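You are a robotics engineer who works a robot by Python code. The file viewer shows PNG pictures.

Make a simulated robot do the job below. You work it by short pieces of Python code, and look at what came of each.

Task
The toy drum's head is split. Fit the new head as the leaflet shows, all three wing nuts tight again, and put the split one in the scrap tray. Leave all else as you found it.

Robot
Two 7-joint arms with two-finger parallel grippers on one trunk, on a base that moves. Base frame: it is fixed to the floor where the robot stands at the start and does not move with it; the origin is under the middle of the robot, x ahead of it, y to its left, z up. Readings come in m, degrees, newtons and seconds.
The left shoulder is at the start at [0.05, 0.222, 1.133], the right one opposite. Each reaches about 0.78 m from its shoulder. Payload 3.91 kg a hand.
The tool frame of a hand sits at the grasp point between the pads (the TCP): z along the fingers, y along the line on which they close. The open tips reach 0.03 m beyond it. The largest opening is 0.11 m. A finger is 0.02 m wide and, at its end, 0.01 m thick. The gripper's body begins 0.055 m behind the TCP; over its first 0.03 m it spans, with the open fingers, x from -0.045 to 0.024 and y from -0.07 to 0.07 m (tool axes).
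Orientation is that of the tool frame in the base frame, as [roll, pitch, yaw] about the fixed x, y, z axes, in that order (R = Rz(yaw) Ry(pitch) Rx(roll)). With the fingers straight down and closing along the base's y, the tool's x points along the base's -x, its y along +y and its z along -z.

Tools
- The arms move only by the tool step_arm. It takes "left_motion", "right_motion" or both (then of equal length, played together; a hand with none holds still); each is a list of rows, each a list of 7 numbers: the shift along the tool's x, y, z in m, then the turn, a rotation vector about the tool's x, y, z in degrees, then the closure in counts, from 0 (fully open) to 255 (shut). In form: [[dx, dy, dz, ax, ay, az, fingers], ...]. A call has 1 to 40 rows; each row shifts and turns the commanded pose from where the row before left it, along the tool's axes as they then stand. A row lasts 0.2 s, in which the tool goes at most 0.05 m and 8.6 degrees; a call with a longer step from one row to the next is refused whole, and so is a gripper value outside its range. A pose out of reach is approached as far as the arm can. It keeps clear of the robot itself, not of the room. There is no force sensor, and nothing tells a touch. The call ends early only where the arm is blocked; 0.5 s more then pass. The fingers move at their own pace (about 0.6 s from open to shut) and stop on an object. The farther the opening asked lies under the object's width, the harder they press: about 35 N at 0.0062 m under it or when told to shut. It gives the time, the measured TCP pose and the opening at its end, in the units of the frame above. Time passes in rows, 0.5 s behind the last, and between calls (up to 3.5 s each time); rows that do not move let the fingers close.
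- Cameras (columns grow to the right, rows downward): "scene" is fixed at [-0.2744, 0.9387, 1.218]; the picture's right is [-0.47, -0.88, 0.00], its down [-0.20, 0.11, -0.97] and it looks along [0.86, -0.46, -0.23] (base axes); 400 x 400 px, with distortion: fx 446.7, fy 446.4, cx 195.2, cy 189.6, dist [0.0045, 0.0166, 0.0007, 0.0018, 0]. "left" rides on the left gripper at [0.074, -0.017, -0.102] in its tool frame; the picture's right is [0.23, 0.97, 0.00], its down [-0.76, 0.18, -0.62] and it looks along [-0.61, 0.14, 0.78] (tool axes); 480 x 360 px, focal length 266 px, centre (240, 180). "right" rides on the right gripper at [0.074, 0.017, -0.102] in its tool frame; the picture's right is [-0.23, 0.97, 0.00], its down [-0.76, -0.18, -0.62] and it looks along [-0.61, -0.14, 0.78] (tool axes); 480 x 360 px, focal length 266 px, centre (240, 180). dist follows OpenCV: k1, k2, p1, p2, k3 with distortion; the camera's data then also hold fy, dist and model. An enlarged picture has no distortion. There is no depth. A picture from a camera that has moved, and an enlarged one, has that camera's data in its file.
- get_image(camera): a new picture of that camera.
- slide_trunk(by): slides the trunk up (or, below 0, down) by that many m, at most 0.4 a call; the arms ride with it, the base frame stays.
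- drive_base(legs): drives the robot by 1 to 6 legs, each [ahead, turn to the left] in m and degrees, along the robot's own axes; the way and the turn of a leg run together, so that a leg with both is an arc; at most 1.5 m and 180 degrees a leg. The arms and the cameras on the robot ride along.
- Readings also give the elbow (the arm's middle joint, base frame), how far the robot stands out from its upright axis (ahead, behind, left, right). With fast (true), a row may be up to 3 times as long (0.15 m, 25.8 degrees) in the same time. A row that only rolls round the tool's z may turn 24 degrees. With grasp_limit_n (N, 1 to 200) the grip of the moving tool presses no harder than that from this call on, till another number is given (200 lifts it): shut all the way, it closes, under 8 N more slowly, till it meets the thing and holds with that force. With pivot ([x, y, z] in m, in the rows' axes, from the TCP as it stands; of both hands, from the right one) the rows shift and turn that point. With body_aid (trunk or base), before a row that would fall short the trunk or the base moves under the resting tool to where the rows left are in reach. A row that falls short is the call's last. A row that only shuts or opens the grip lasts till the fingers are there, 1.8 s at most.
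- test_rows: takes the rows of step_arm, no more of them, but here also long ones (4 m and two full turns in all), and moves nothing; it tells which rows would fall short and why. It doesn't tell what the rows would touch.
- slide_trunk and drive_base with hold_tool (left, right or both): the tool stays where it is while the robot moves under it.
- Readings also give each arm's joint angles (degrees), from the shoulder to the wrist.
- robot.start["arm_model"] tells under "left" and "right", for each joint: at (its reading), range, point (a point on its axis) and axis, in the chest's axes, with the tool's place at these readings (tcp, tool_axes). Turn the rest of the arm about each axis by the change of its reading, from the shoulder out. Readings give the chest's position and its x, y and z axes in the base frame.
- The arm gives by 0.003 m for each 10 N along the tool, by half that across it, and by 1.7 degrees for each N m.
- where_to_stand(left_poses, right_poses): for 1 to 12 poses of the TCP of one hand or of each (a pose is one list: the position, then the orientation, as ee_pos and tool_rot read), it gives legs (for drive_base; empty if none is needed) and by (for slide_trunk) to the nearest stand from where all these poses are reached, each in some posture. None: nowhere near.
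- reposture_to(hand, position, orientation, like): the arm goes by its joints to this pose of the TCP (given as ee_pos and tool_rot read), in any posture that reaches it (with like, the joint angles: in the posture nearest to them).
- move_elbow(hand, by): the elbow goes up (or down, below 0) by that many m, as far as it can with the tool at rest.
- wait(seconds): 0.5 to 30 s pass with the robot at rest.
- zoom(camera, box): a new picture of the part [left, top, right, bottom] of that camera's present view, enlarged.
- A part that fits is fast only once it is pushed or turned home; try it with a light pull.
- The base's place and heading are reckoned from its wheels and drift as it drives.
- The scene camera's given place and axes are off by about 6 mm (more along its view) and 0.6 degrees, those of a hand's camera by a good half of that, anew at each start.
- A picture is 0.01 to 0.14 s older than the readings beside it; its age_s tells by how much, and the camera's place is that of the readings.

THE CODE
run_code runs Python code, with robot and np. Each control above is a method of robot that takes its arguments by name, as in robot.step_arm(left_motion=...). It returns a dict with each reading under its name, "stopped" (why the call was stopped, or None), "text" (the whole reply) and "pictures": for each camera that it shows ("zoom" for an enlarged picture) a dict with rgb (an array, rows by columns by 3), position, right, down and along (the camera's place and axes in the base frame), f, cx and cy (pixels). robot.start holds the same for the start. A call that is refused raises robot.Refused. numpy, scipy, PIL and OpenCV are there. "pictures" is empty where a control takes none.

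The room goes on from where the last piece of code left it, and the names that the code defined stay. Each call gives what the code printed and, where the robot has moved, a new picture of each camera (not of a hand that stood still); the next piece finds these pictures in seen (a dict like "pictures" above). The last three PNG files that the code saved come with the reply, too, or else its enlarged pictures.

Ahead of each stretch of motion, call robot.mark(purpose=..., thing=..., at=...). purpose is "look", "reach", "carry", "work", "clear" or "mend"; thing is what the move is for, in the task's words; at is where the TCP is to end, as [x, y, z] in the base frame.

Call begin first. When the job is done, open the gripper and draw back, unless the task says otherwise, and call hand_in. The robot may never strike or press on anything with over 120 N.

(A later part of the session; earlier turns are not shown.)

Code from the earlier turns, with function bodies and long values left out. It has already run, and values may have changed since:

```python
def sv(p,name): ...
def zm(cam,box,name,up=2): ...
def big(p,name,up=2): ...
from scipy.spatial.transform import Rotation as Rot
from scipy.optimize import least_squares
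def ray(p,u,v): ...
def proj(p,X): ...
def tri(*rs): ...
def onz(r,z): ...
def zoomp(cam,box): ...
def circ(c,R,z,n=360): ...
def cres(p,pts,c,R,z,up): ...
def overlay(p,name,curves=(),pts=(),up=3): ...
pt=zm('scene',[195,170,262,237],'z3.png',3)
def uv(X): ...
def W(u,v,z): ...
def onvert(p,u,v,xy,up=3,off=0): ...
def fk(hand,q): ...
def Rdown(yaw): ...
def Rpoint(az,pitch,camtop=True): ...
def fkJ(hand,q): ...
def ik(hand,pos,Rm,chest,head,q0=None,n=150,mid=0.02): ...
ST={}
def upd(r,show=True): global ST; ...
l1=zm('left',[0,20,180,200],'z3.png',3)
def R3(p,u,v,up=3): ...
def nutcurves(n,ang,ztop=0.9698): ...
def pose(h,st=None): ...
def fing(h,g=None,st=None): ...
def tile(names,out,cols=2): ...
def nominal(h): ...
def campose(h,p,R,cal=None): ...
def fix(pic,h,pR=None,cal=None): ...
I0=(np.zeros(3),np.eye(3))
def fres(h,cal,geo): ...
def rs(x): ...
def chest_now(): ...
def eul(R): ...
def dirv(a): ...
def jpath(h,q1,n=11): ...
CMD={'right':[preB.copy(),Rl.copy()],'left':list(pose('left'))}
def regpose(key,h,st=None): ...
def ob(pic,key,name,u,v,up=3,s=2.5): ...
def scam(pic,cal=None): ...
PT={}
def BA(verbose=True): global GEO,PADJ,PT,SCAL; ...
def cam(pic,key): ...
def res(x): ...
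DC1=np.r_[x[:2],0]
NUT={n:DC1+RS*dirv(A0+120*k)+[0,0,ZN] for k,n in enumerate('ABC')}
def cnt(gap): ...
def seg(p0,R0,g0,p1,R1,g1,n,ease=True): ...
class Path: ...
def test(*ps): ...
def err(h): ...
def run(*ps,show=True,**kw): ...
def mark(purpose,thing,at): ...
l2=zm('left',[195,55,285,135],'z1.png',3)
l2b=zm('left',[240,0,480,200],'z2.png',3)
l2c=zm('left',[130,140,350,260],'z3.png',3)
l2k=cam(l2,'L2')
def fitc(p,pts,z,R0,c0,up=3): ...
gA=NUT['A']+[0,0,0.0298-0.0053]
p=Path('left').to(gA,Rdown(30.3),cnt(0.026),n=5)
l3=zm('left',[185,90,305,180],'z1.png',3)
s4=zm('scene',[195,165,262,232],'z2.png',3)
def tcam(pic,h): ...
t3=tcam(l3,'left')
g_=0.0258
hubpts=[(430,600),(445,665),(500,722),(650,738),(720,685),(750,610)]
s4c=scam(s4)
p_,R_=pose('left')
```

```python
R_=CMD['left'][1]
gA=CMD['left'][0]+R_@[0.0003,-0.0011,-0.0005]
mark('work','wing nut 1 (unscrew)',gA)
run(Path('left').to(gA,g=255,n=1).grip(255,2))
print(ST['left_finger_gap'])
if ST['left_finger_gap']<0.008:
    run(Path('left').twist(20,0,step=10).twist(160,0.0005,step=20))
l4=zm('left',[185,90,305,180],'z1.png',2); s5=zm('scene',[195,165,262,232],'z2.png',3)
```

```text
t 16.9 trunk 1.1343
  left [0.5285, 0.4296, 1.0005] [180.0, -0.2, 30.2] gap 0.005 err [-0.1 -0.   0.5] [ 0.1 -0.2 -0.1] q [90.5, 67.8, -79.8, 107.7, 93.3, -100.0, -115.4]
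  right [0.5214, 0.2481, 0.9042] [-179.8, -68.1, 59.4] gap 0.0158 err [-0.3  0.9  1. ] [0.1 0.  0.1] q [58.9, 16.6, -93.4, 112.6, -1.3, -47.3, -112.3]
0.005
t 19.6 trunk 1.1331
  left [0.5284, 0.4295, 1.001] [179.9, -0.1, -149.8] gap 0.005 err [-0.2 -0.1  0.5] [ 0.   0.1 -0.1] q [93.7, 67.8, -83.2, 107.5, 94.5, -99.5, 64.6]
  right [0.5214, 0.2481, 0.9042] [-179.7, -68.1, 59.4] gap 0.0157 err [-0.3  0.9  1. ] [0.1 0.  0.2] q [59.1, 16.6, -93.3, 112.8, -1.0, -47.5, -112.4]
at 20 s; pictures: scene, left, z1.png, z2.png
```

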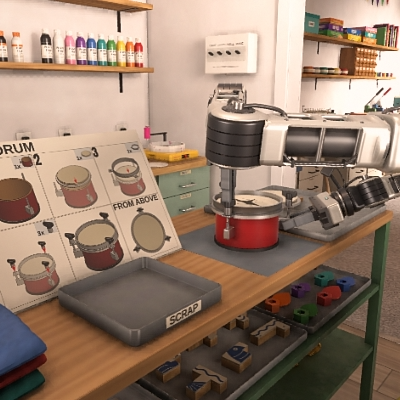

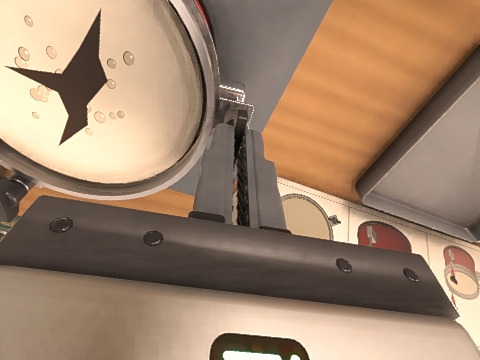

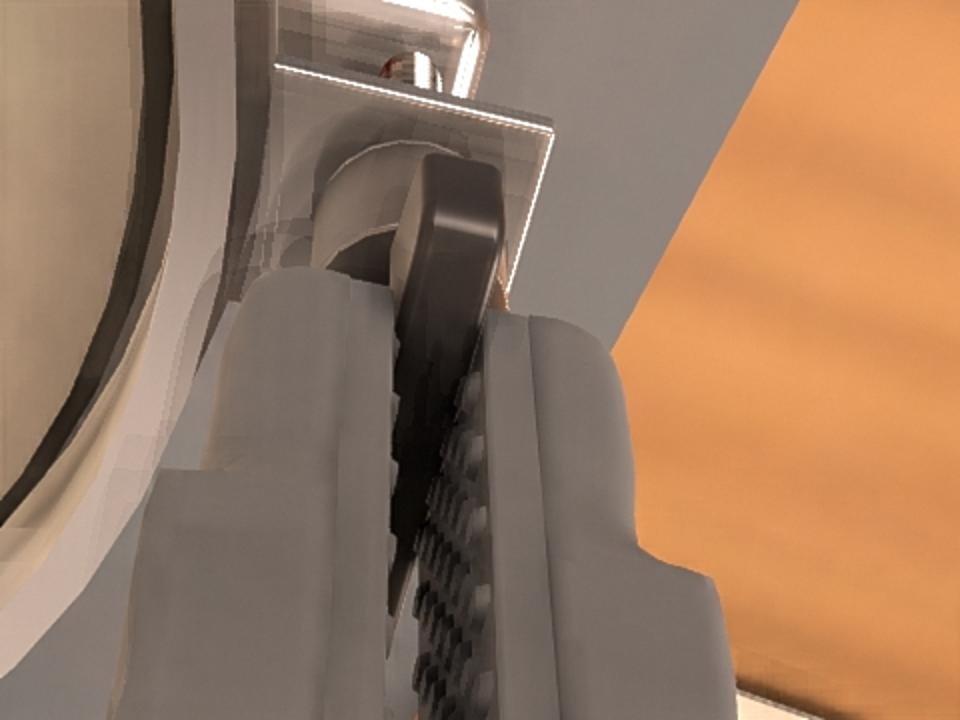

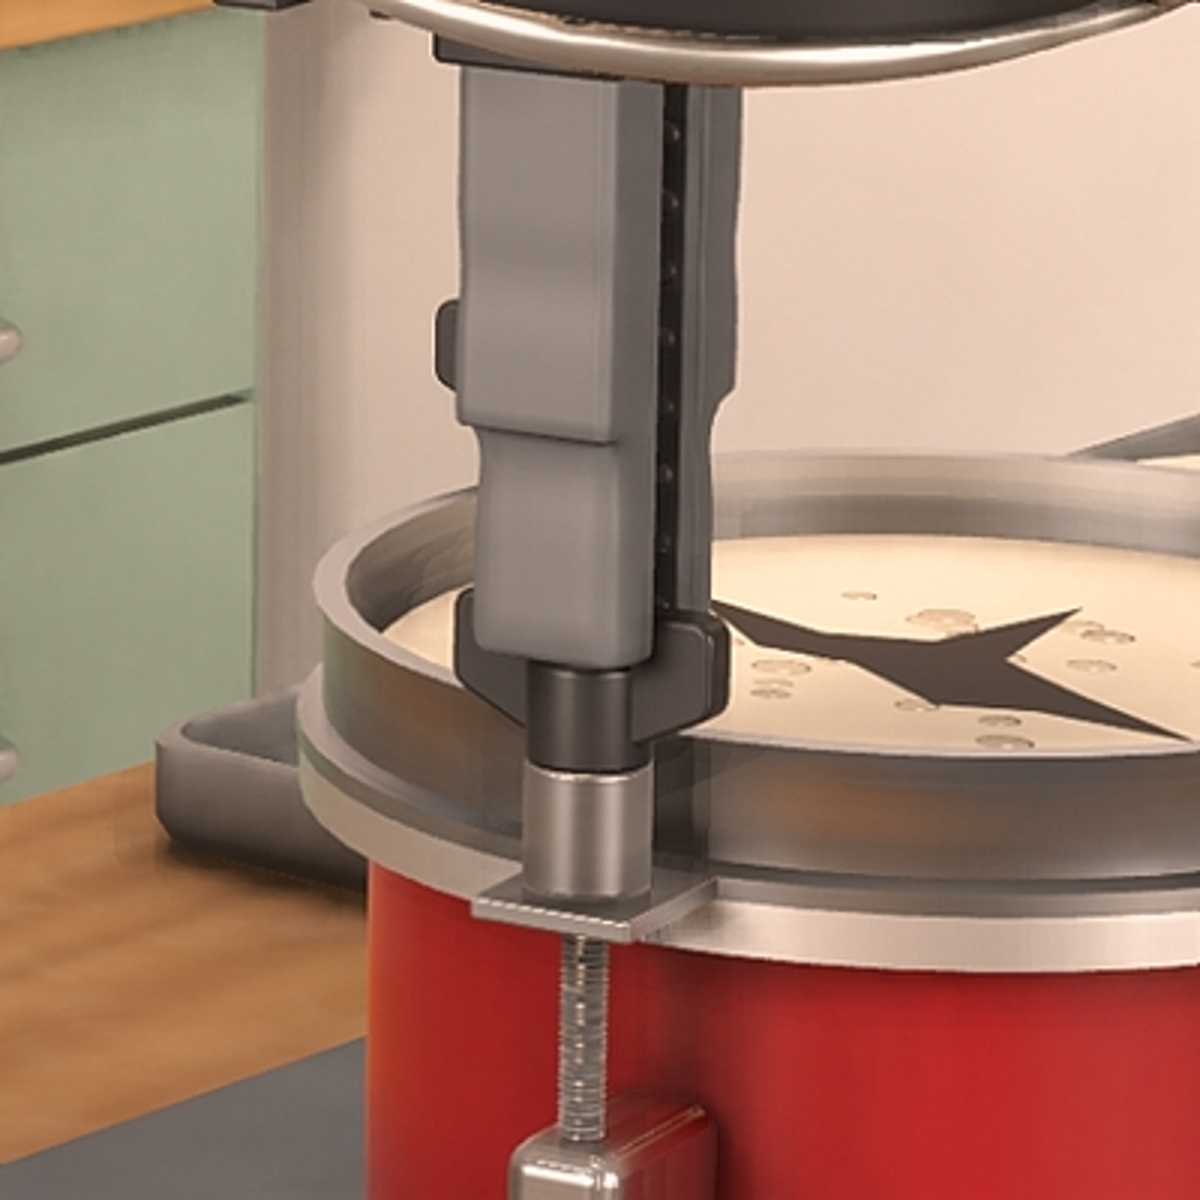

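```python
def edge_row(pic,u0,u1,v0,v1,sign=1,up=3):
    im=pic['rgb'].astype(float).mean(2)[int(v0/up):int(v1/up),int(u0/up):int(u1/up)].mean(1); d=sign*np.diff(im); k=int(np.argmax(d[1:-1]))+1
    o=0.5*(d[k-1]-d[k+1])/(d[k-1]-2*d[k]+d[k+1]); return (int(v0/up)+k+o+1)*up
BOXA=[195,165,262,232]
def hA(pic=None):
    pic=pic or zoomp('scene',BOXA); return round((779.5-edge_row(pic,570,605,690,800))*0.1245,2), round((edge_row(pic,570,600,1120,1165)-1142)*0.1245,2)
print(hA(s4),hA(s5))
OPEN=cnt(0.044)
def stroke(sign,dz,bias=0.0,pre=0.0,deg=180):
    p=Path('left').grip(OPEN).twist(-sign*deg,pre).grip(255).twist(sign*deg,dz+bias).grip(255)
    run(p,show=False); print('gap',ST['left_finger_gap'],'err',*err('left'),'q7',ST['left_joint angles'][6],'t',ST['t'])
stroke(1,0.0005,0.0008); print(hA())
stroke(1,0.0005,0.0008,-0.0008); print(hA())
s5=zm('scene',BOXA,'z2.png',3)
```

```text
(np.float64(0.05), np.float64(-1.77)) (np.float64(0.67), np.float64(-1.78))
gap 0.005 err [0.7 0.7 0.9] [ 0.1 -0.3  0.2] q7 65.0 t 24.7
(np.float64(1.04), np.float64(-0.72))
gap 0.005 err [0.8 0.6 0.6] [ 0.1  0.1 -0.2] q7 64.7 t 29.5
(np.float64(1.53), np.float64(-0.7))
at 30 s; pictures: scene, z2.png
```

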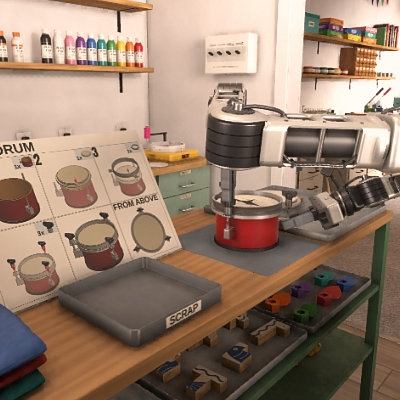

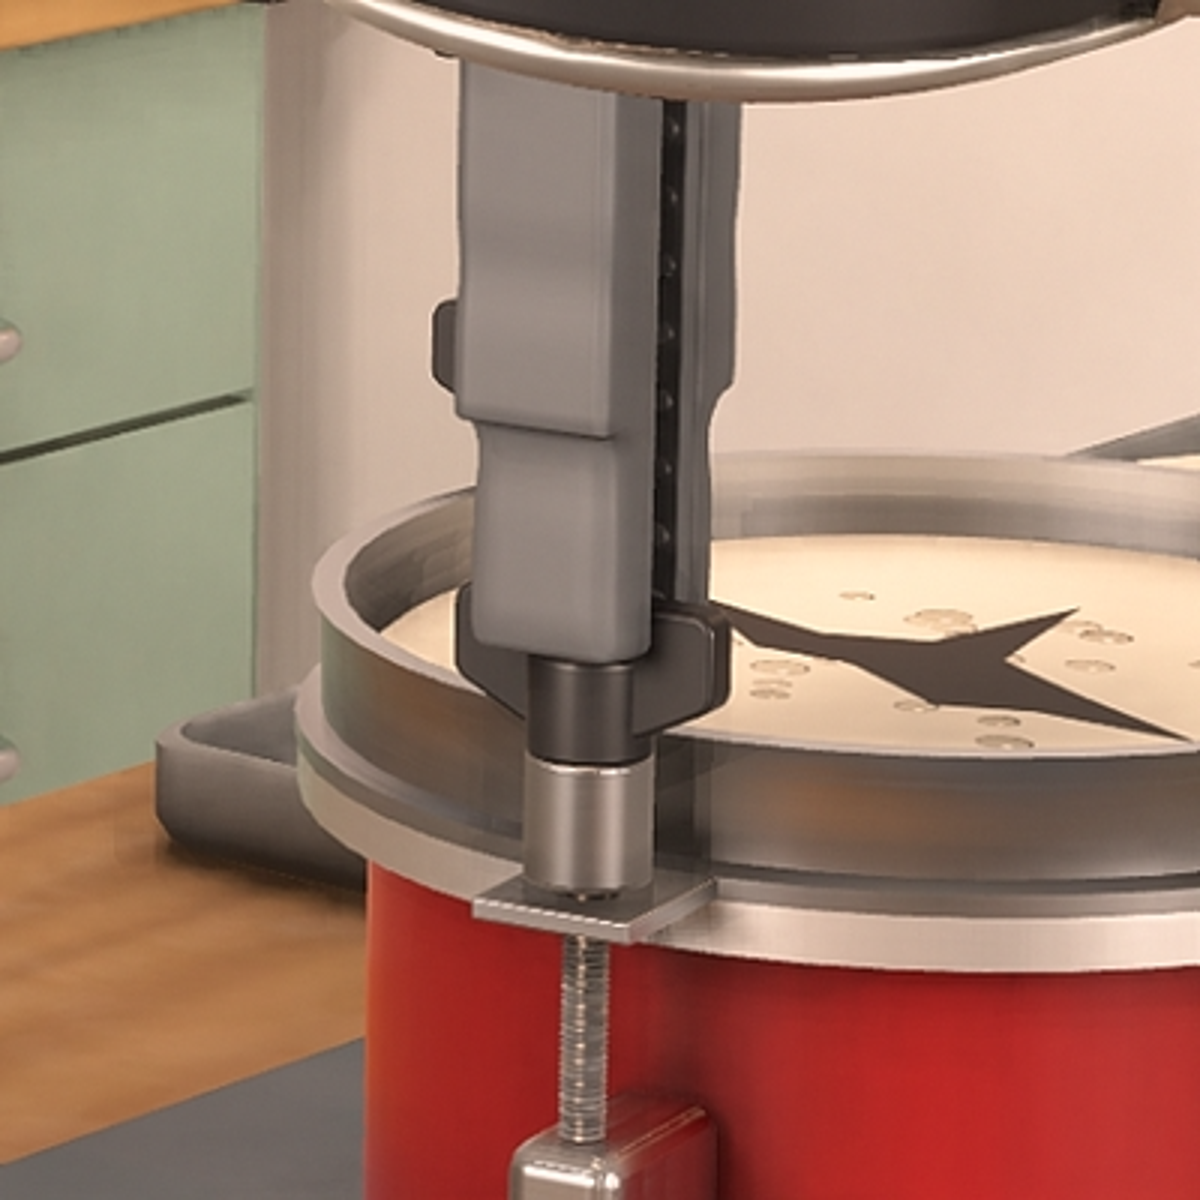

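```python
h0=hA()[0]; nA=3
for i in range(5):
    stroke(1,0.0005,0.0008,-0.0008); nA+=1; h=hA()[0]; print(nA,h)
    if abs(h-h0-0.5)>0.3 or ST['left_finger_gap']>0.006: break
    h0=h
s5=zm('scene',BOXA,'z2.png',3)
```

```text
gap 0.005 err [ 0.5 -0.4 -0.4] [0.  0.  0.1] q7 64.8 t 34.8
4 2.13
gap 0.005 err [ 0.2 -0.2  2.1] [ 0.1 -0.2  0.3] q7 64.9 t 39.9
5 2.55
gap 0.005 err [ 0.3 -0.3  1.6] [ 0.  -0.2  0.1] q7 64.7 t 44.9
6 3.06
gap 0.005 err [0.9 0.5 1.5] [ 0.1 -0.2  0.2] q7 64.8 t 50.1
7 3.6
gap 0.005 err [-0.1  0.4  2.6] [ 0.  -0.2 -0. ] q7 64.7 t 55.4
8 4.04
at 55 s; pictures: scene, left, z2.png
```

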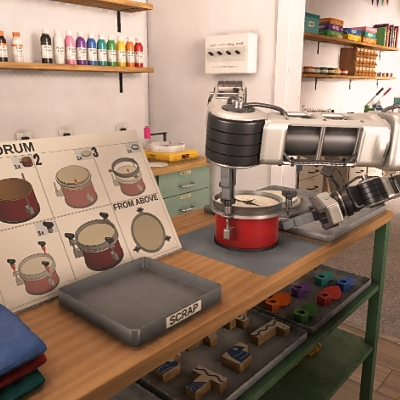

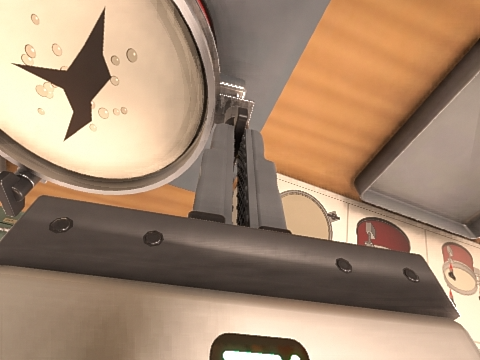

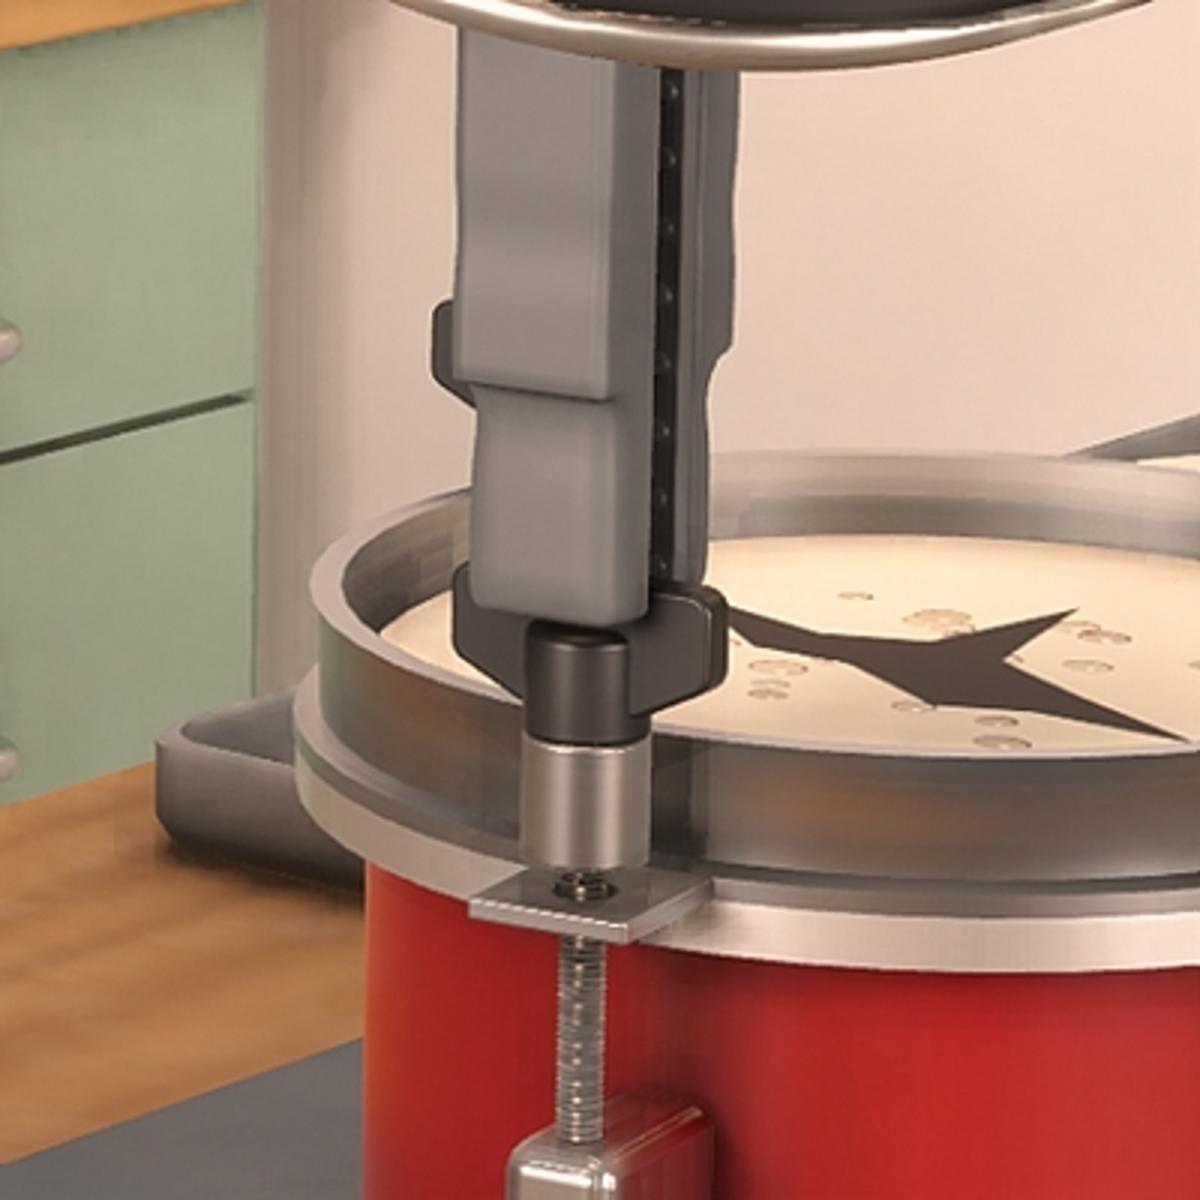

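```python
def stepA(pic): return round((440-edge_row(pic,560,600,330,480,-1))*0.1245,2)
print(stepA(s5))
h0=hA()[0]; corr=-0.0017
for i in range(5):
    stroke(1,0.0005,0.0008,-0.0008+corr); nA+=1; pic=zoomp('scene',BOXA); h=hA(pic)[0]; f_=stepA(pic); print(nA,h,'finger',f_,'rel',round(f_-(h-0.55),2))
    corr=0 if abs(f_-(h-0.55))<0.9 else -0.0007*np.clip(f_-(h-0.55),-1.5,1.5)
    if abs(h-h0-0.5)>0.3 or ST['left_finger_gap']>0.006: break
    h0=h
s5=zm('scene',BOXA,'z2.png',3)
```

```text
5.49
gap 0.005 err [-0.2  0.2  3.7] [ 0.3 -0.1  0.2] q7 65.0 t 60.5
9 5.27 finger 5.86 rel 1.14
at 60 s; pictures: scene, z2.png
```

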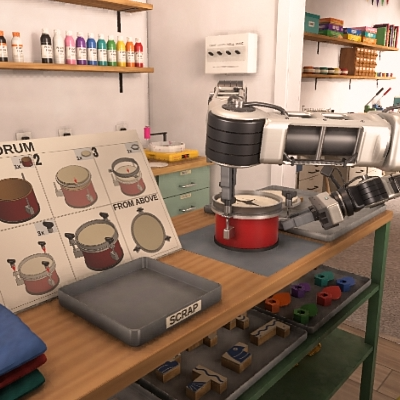

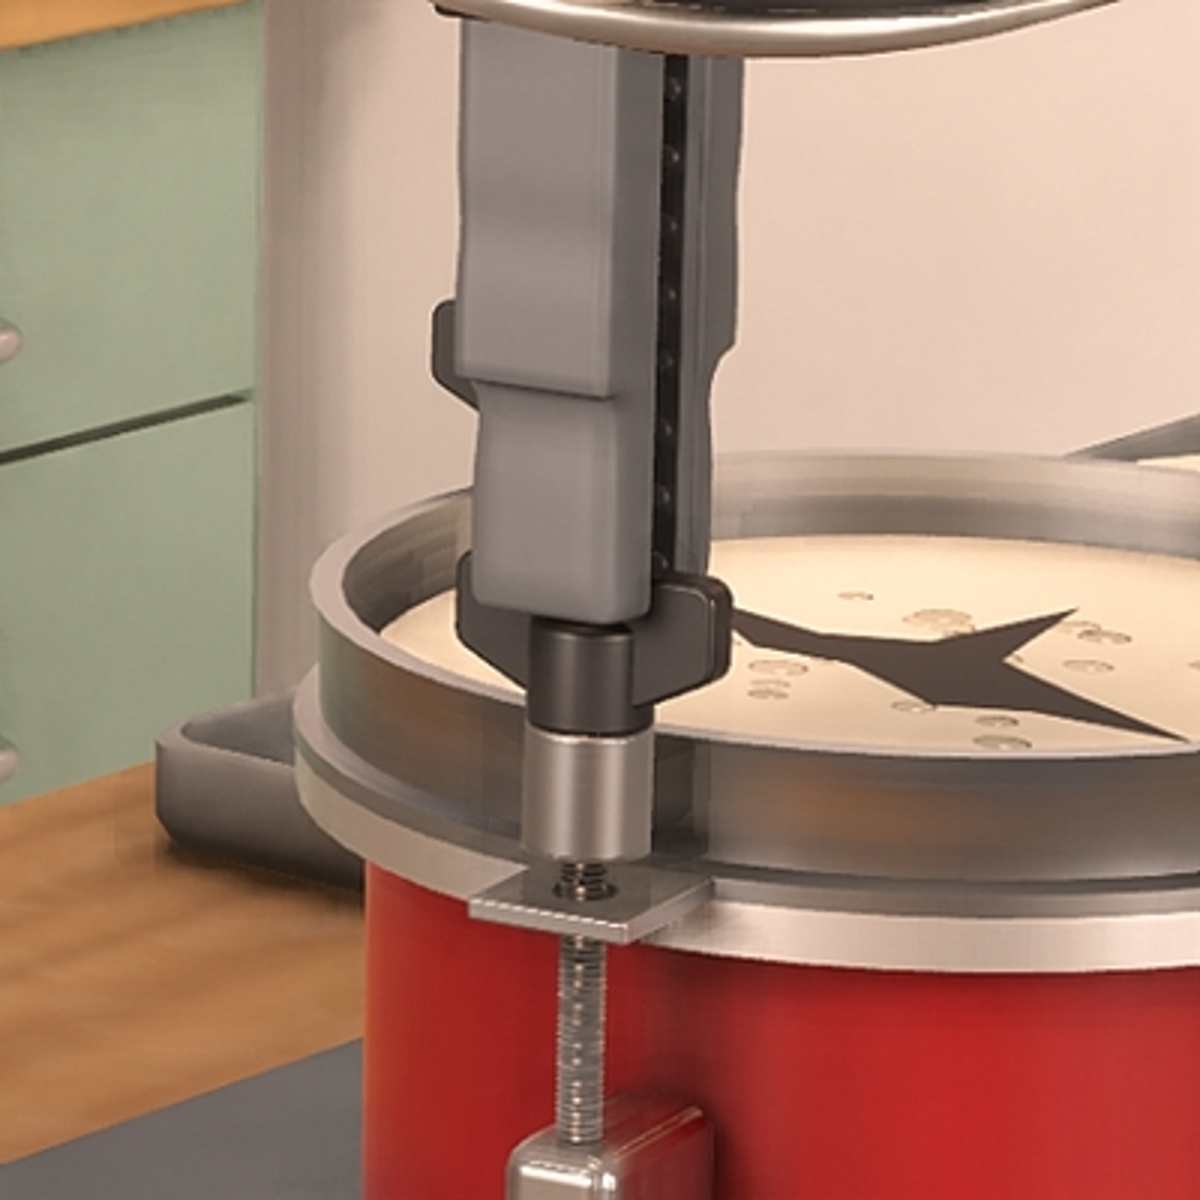

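```python
DC=DC1[:2].copy()
print(CMD['left'][0],ST['left_ee_pos'],ST['chest position'])
freeA=pose('left')
PARK={'A':W(-0.115,0.205,0.850),'C':W(-0.06,0.205,0.850),'B':W(-0.005,0.205,0.850)};print(PARK)
mark('carry','wing nut 1',PARK['A']+[0,0,0.0614])
run(Path('left').by([0,0,0.022],n=3))
regpose('L5','left')
l5=zm('left',[185,60,305,150],'z1.png',3); s6=zm('scene',BOXA,'z2.png',3)
```

```text
[0.5286 0.4296 1.0036] [0.5284, 0.4298, 1.0073] [0.1537, 0.068, 1.1337]
{'A': array([0.4  , 0.498, 0.85 ]), 'C': array([0.4517, 0.5168, 0.85  ]), 'B': array([0.5034, 0.5357, 0.85  ])}
t 61.7 trunk 1.1336
  left [0.5291, 0.4305, 1.03] [180.0, 0.1, -149.6] gap 0.005 err [0.5 0.9 4.4] [ 0.1 -0.1  0.1] q [95.9, 67.1, -81.0, 106.4, 96.2, -103.3, 64.8]
  right [0.5216, 0.2484, 0.9042] [-179.8, -68.1, 59.5] gap 0.0157 err [-0.1  1.2  1. ] [0.1 0.  0.2] q [58.8, 16.6, -93.3, 112.6, -1.2, -47.2, -112.5]
at 62 s; pictures: scene, left, z1.png, z2.png
```

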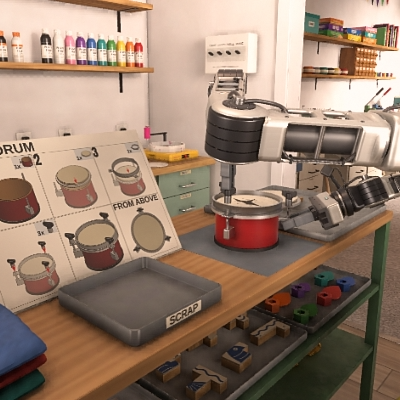

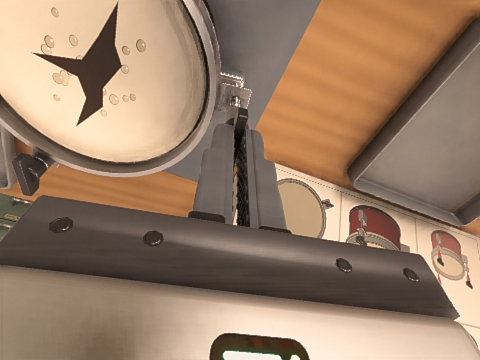

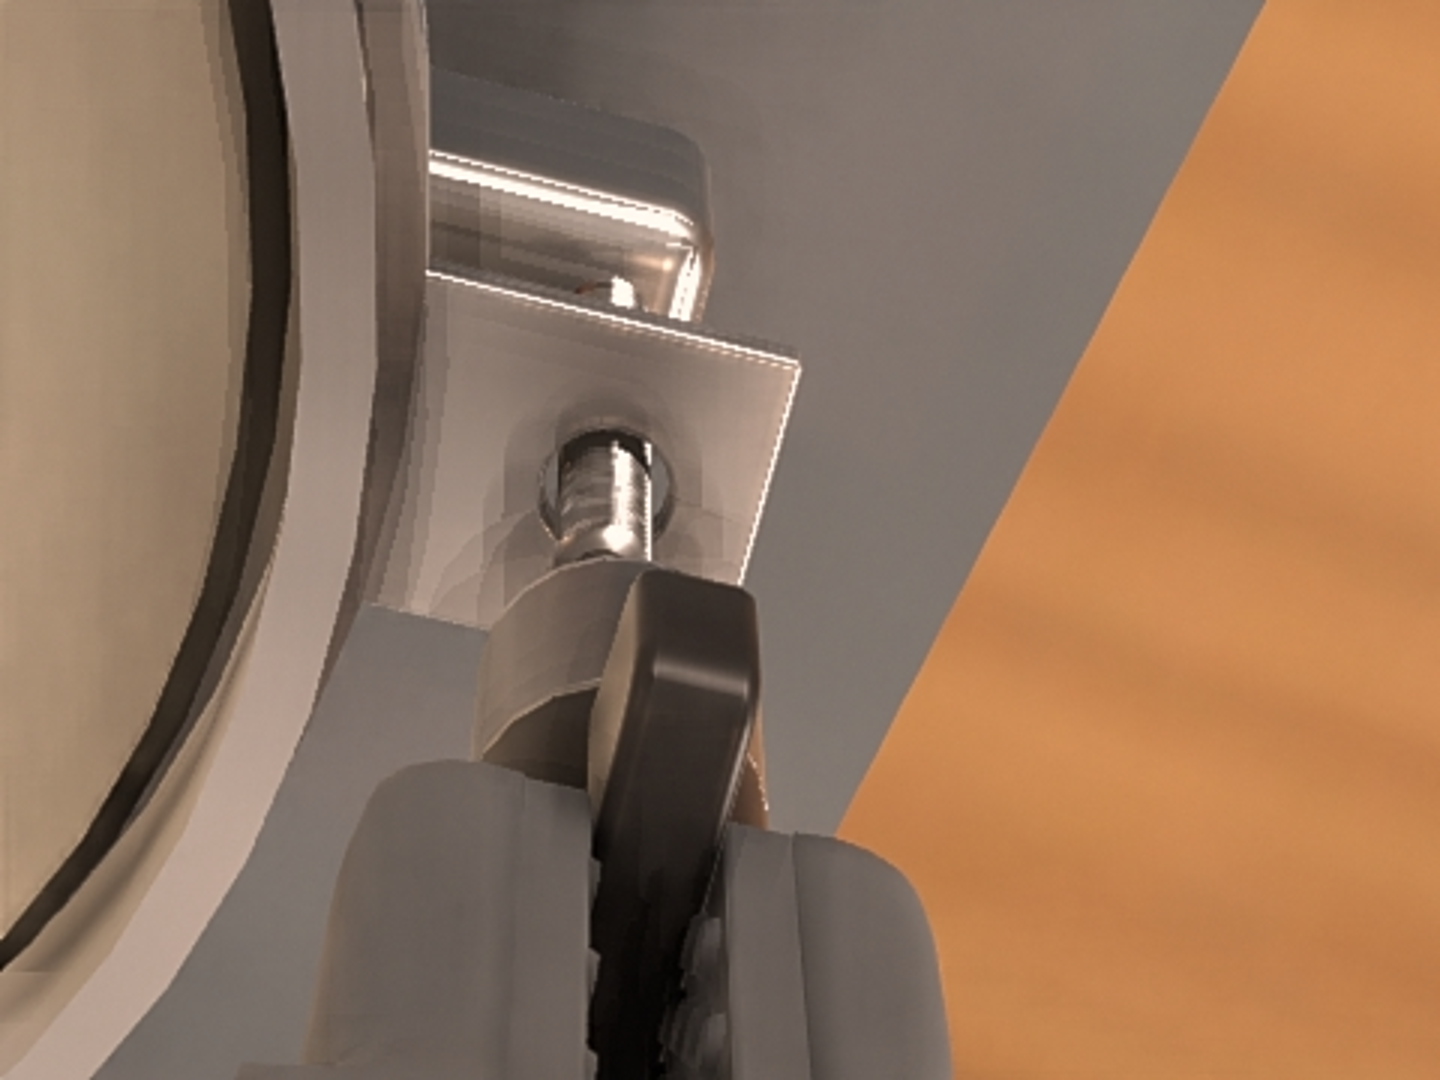

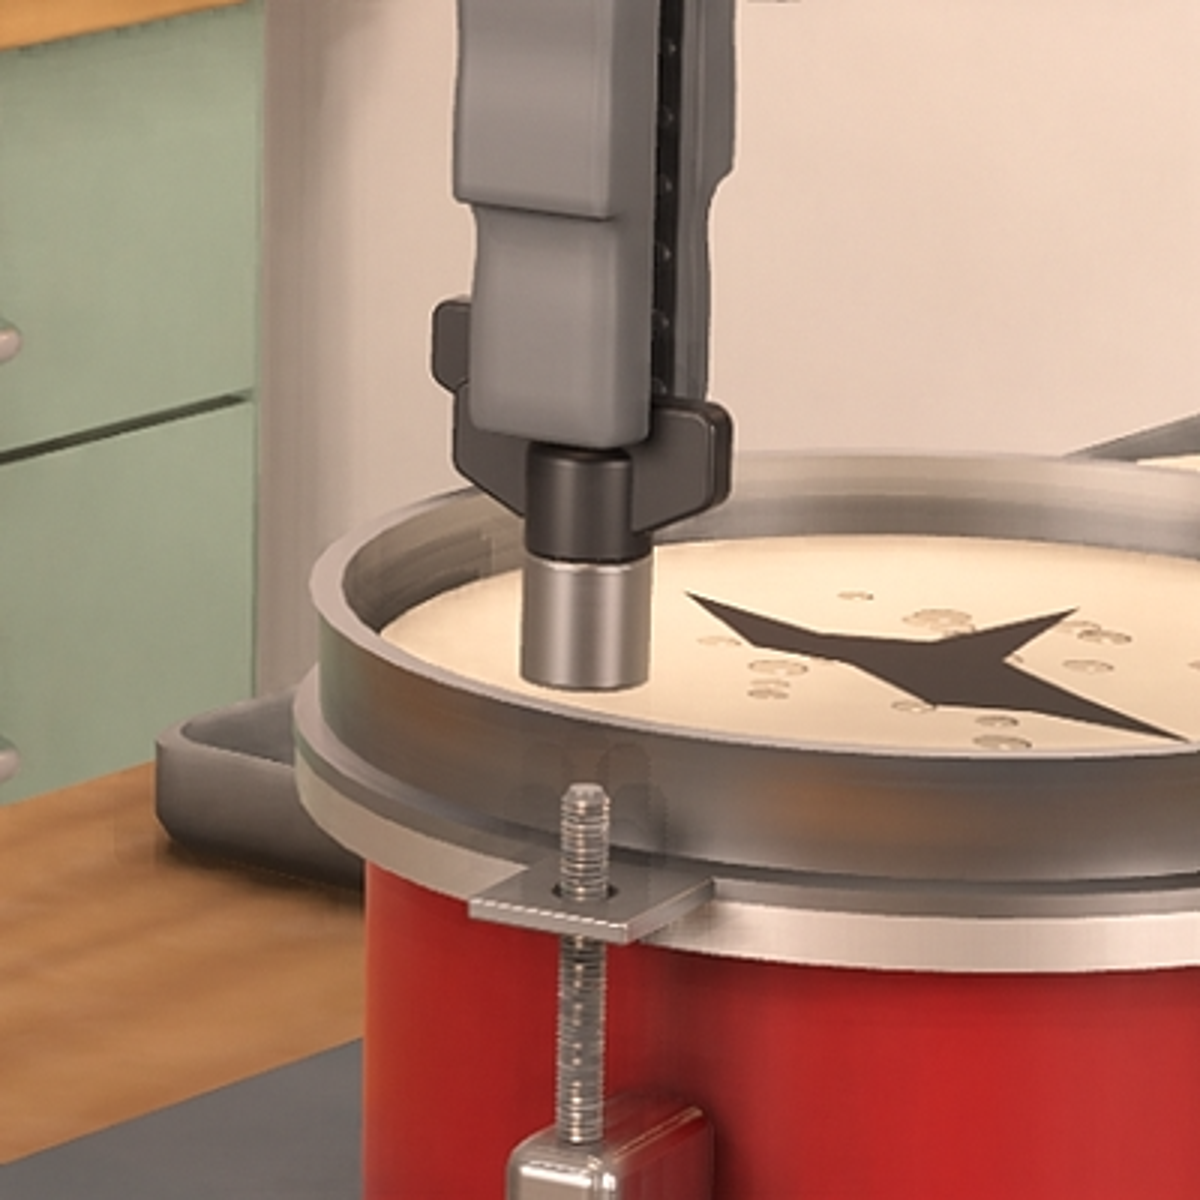

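```python
def _rows(s,n=None):
    p,R=CMD[s.h]; out=[]; pts=s.pts+[(s.p,s.R,s.g)]*((n or 0)-len(s.pts)); prev=(p,R)
    for q,Q,g in pts:
        d=np.round(R.T@(q-p),4); a=np.round(np.degrees(Rot.from_matrix(R.T@Q).as_rotvec()),1)
        if abs(a[2])>8.5: a[:2]=0
        if np.allclose(q,prev[0],atol=1e-9) and np.allclose(Q,prev[1],atol=1e-9): d[:]=0;a[:]=0
        prev=(q,Q)
        out.append([float(b)+0.0 for b in np.r_[d,a]]+[int(round(g))]); p=p+R@d; R=R@Rot.from_rotvec(np.radians(a)).as_matrix()
    return out
Path.rows=_rows
CMD['left'][0]=CMD['left'][0]+[0.0003,0.0003,0.0037]
s6c=scam(s6)
for nm,(u,v),off in [('stud top',(585,787),0),('nut bottom',(586,689),0.008),('wing top',(700,402),0.005),('tab',(585,899),0.003)]: print(nm,onvert(s6c,u,v,NUT['A'],off=off))
top=PARK['A']+[0,0,0.0614+0.006]
p=Path('left').via([np.r_[0.46,0.47,1.035],np.r_[top[:2],1.0],top],n=9)
test(p);run(p)
s7=zm('scene',[165,225,232,292],'z2.png',3); l6=zm('left',[185,60,305,150],'z1.png',2)
```

```text
stud top [0.5295 0.4295 0.9524]
nut bottom [0.5228 0.4339 0.9668]
wing top [0.5183 0.4214 1.002 ]
tab [0.5269 0.4309 0.939 ]
9 rows: every row is in reach
t 64.1 trunk 1.1307
  left [0.3985, 0.4982, 0.9159] [179.9, 0.1, -149.6] gap 0.005 err [-1.5  0.2 -1.5] [ 0.1 -0.   0.1] q [82.1, 98.8, -88.1, 126.5, 87.2, -84.6, 52.5]
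  right [0.5216, 0.2484, 0.9042] [-179.8, -68.1, 59.5] gap 0.0157 err [-0.1  1.2  1. ] [0.1 0.  0.2] q [59.4, 16.6, -93.2, 113.0, -0.5, -47.5, -112.6]
at 64 s; pictures: scene, left, z2.png, z1.png
```

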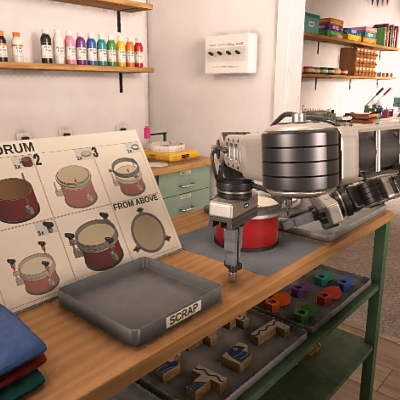

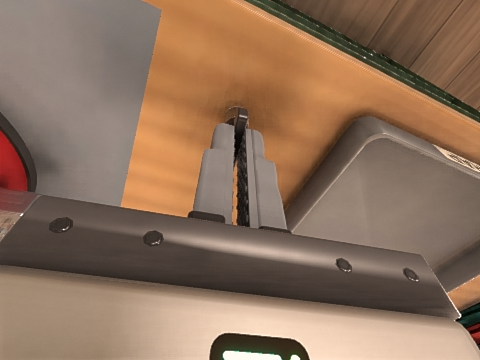

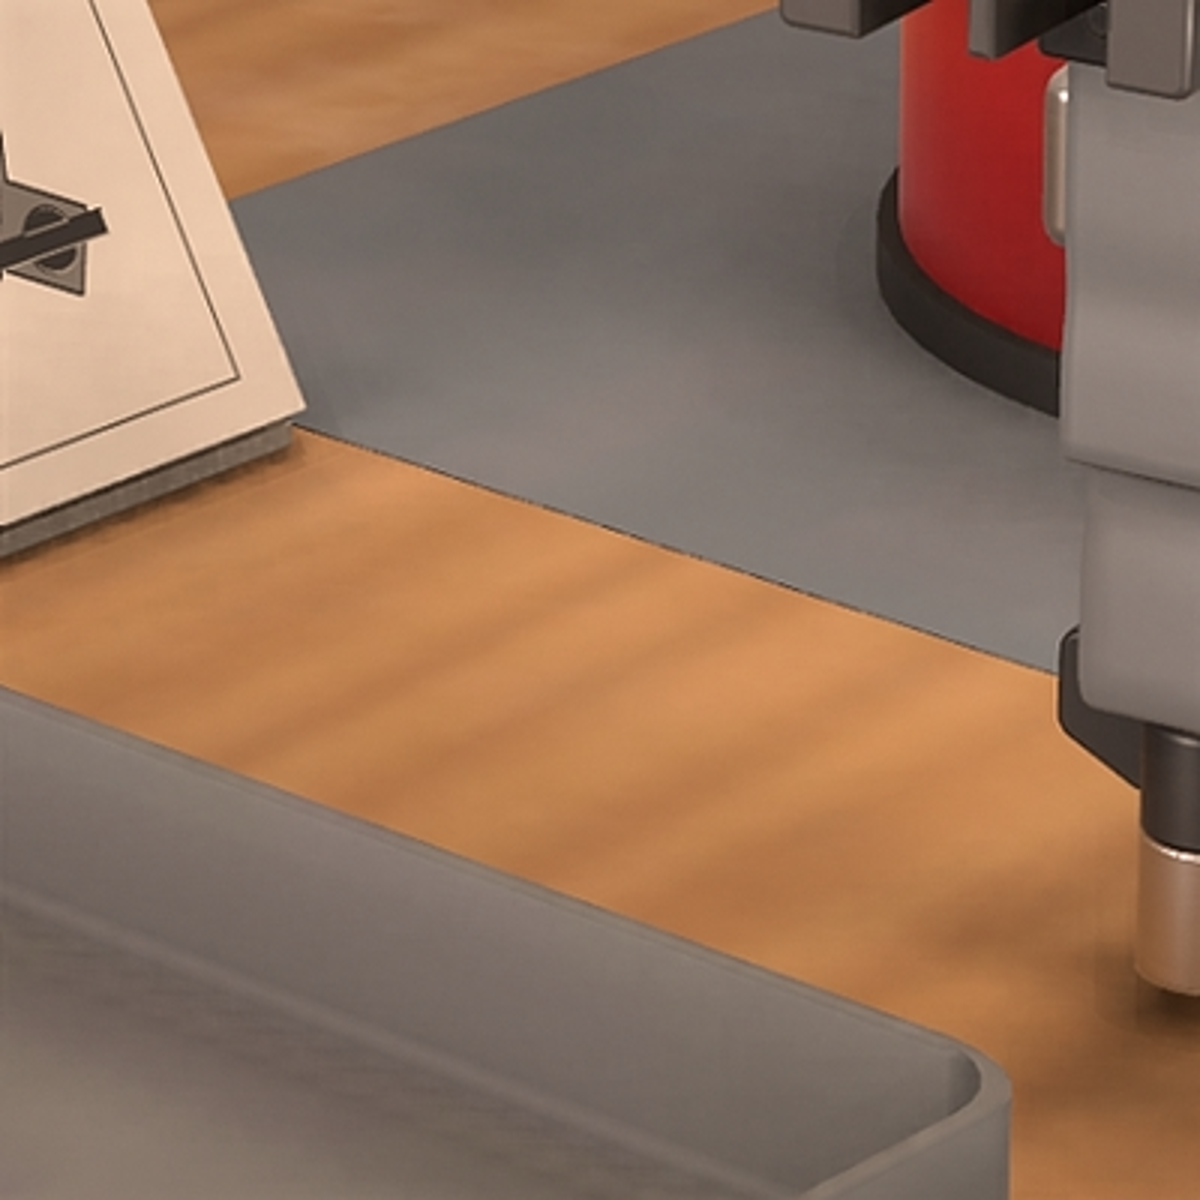

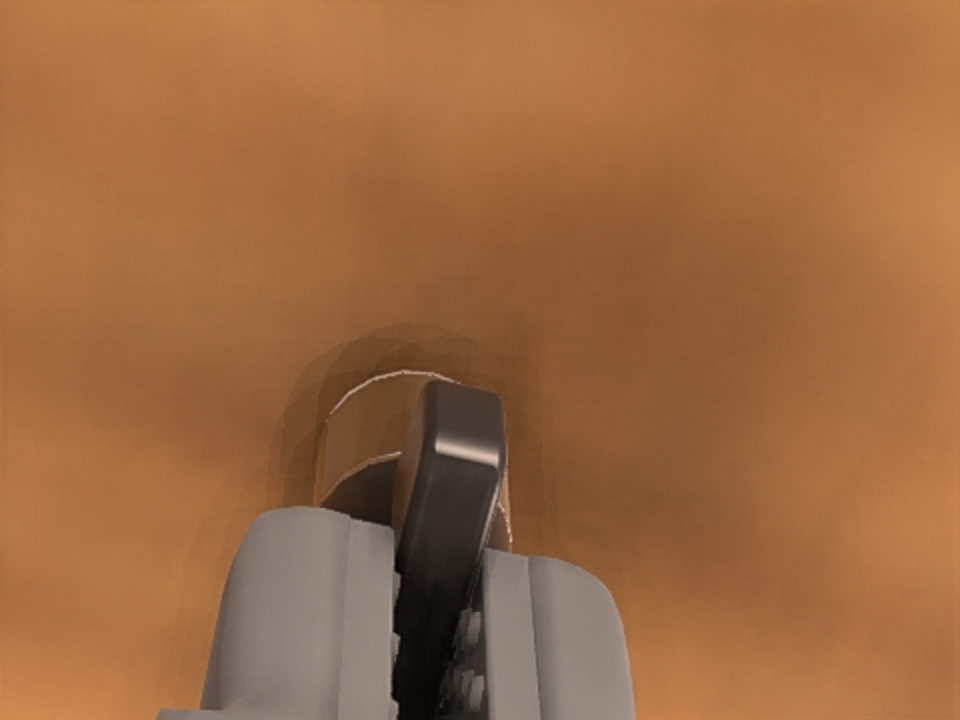

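```python
BOXP=[200,230,267,297]
a=zoomp('scene',BOXP)
run(Path('left').by([0,0,-0.005],n=2))
b=zoomp('scene',BOXP)
big(a,'a.jpg',2);big(b,'b.jpg',2);tile(['a.jpg','b.jpg'],'z1.png')
```

```text
t 64.8 trunk 1.1307
  left [0.3993, 0.4972, 0.9102] [180.0, 0.2, -149.7] gap 0.005 err [-0.7 -0.8 -2.2] [ 0.1 -0.2  0. ] q [81.5, 98.6, -88.6, 126.3, 86.7, -83.6, 52.5]
  right [0.5216, 0.2484, 0.9042] [-179.8, -68.1, 59.5] gap 0.0157 err [-0.1  1.2  1. ] [0.1 0.  0.2] q [59.4, 16.6, -93.2, 112.9, -0.5, -47.6, -112.6]
at 65 s; pictures: scene, left, z1.png
```

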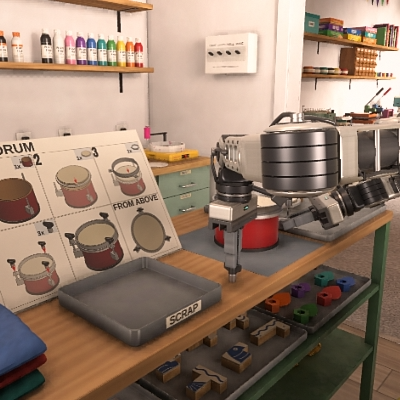

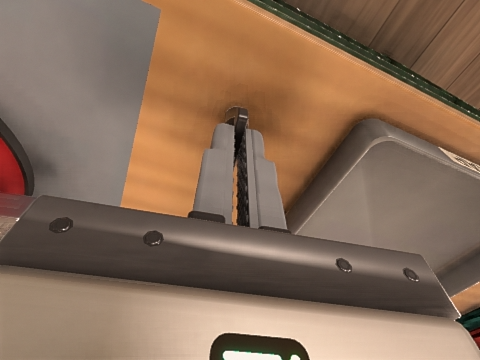

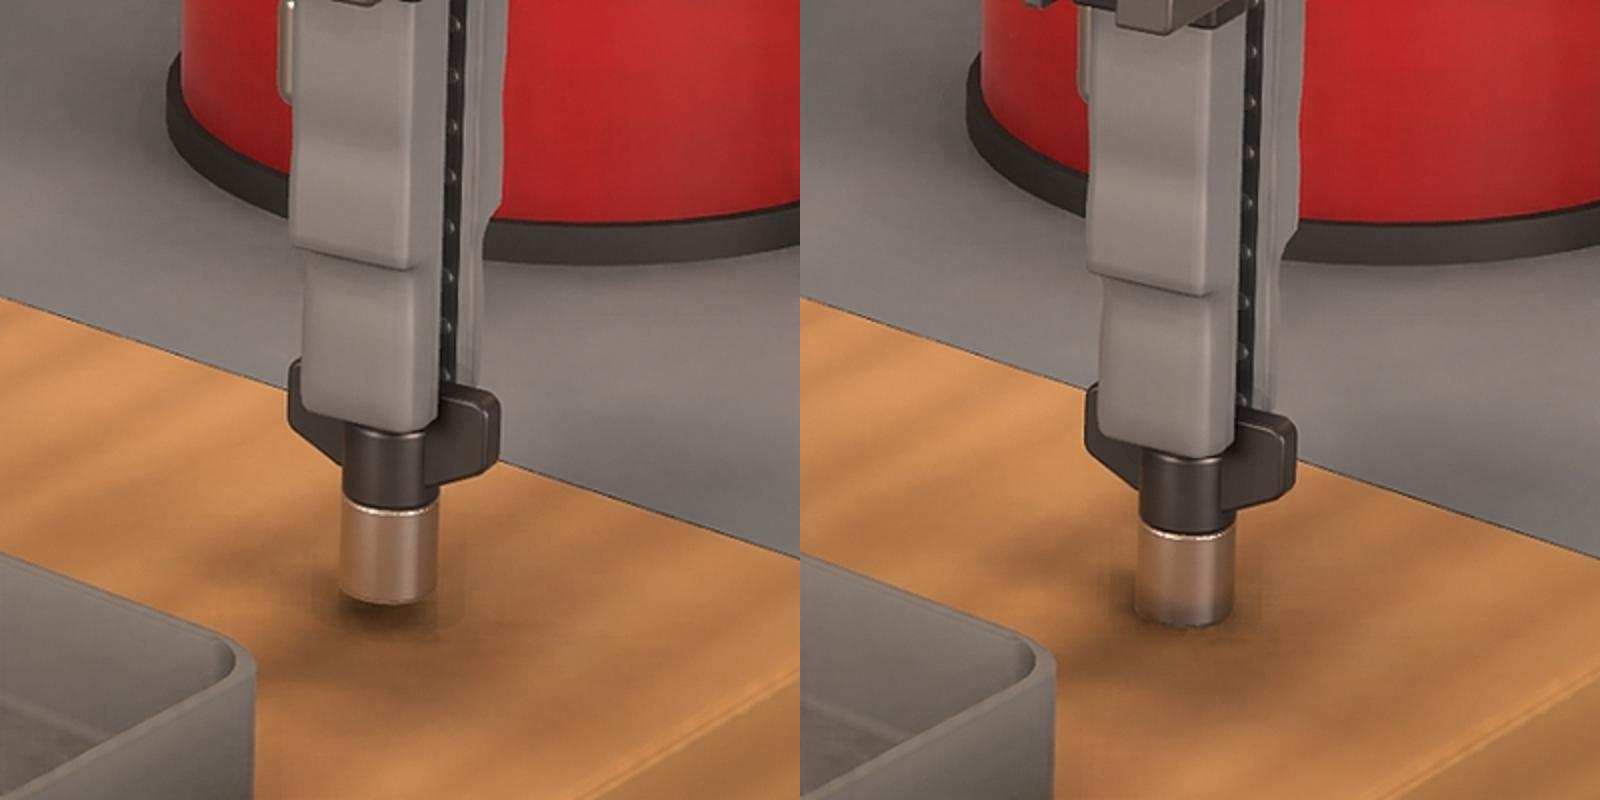

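```python
PARKED={'A':pose('left')[0].copy()}
CMD['left'][0]=CMD['left'][0]+[-0.0004,0,-0.001]
NUT['C']=np.array([0.6758,0.3443,0.975])
gC=NUT['C']+[0,0,0.0250]
mark('clear','wing nut 1',CMD['left'][0]+[0,0,0.03])
run(Path('left').grip(cnt(0.03)).by([0,0,0.03],n=2,ease=False),show=False)
mark('reach','wing nut 2',gC)
p=Path('left').via([np.r_[CMD['left'][0][:2],1.07],np.r_[0.50,0.45,1.07],np.r_[gC[:2],1.08],gC],n=14)
# roll on the way (rows that only roll about z)
N=len(p.pts); R0=CMD['left'][1]
fr_=np.clip((np.arange(1,N+1)-1)/(N-4),0,1)
p.pts=[(q,R0@Rot.from_euler('z',180*f,degrees=True).as_matrix(),g) for (q,_,g),f in zip(p.pts,fr_)]; p.R=p.pts[-1][1]
print(np.array([q for q,_,_ in p.pts]).round(3))
test(p)
try: run(p)
except robot.Refused as e: print('refused',e)
```

```text
[[0.4   0.498 0.959]
 [0.404 0.496 0.981]
 [0.415 0.491 1.006]
 [0.434 0.481 1.029]
 [0.46  0.467 1.045]
 [0.49  0.451 1.055]
 [0.521 0.433 1.06 ]
 [0.553 0.416 1.061]
 [0.584 0.398 1.06 ]
 [0.613 0.381 1.055]
 [0.638 0.366 1.047]
 [0.659 0.354 1.034]
 [0.672 0.346 1.017]
 [0.676 0.344 1.   ]]
14 rows: every row is in reach
refused row 2 steps farther than a row can; nothing moved
at 66 s; pictures: scene, left
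```

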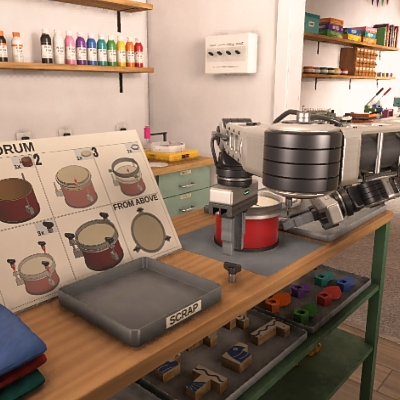

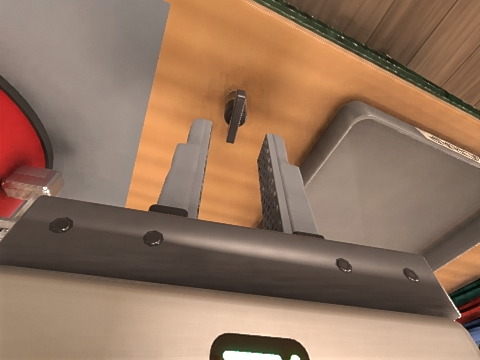

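```python
regpose('LpA','left'); lpA=zoomp('left',[195,70,285,160])
def rolled(p,deg,skip0=0,skip1=2):
    N=len(p.pts); R0=CMD[p.h][1]; f=np.clip((np.arange(1,N+1)-skip0)/(N-skip0-skip1),0,1)
    p.pts=[(q,R0@Rot.from_euler('z',-deg*a,degrees=True).as_matrix(),g) for (q,_,g),a in zip(p.pts,f)]; p.R=p.pts[-1][1]; return p
p=rolled(Path('left').via([np.r_[CMD['left'][0][:2],1.07],np.r_[0.50,0.45,1.07],np.r_[gC[:2],1.08],gC],n=24),-180)
run(p)
regpose('L7','left')
BOXC=[195,160,262,227]
l7=zm('left',[185,90,305,180],'z1.png',3); s8=zm('scene',BOXC,'z2.png',3)
```

```text
t 71.2 trunk 1.1307
  left [0.6751, 0.3434, 1.0] [179.9, 0.0, 30.3] gap 0.0298 err [-0.7 -0.9  0. ] [-0.1 -0.1  0. ] q [92.6, 34.6, -82.7, 70.7, 89.2, -99.0, -119.4]
  right [0.5215, 0.2484, 0.9042] [-179.9, -68.1, 59.5] gap 0.0157 err [-0.2  1.2  1. ] [ 0.1 -0.   0.1] q [59.5, 16.5, -93.3, 113.0, -0.6, -47.7, -112.4]
at 71 s; pictures: scene, left, z1.png, z2.png
```

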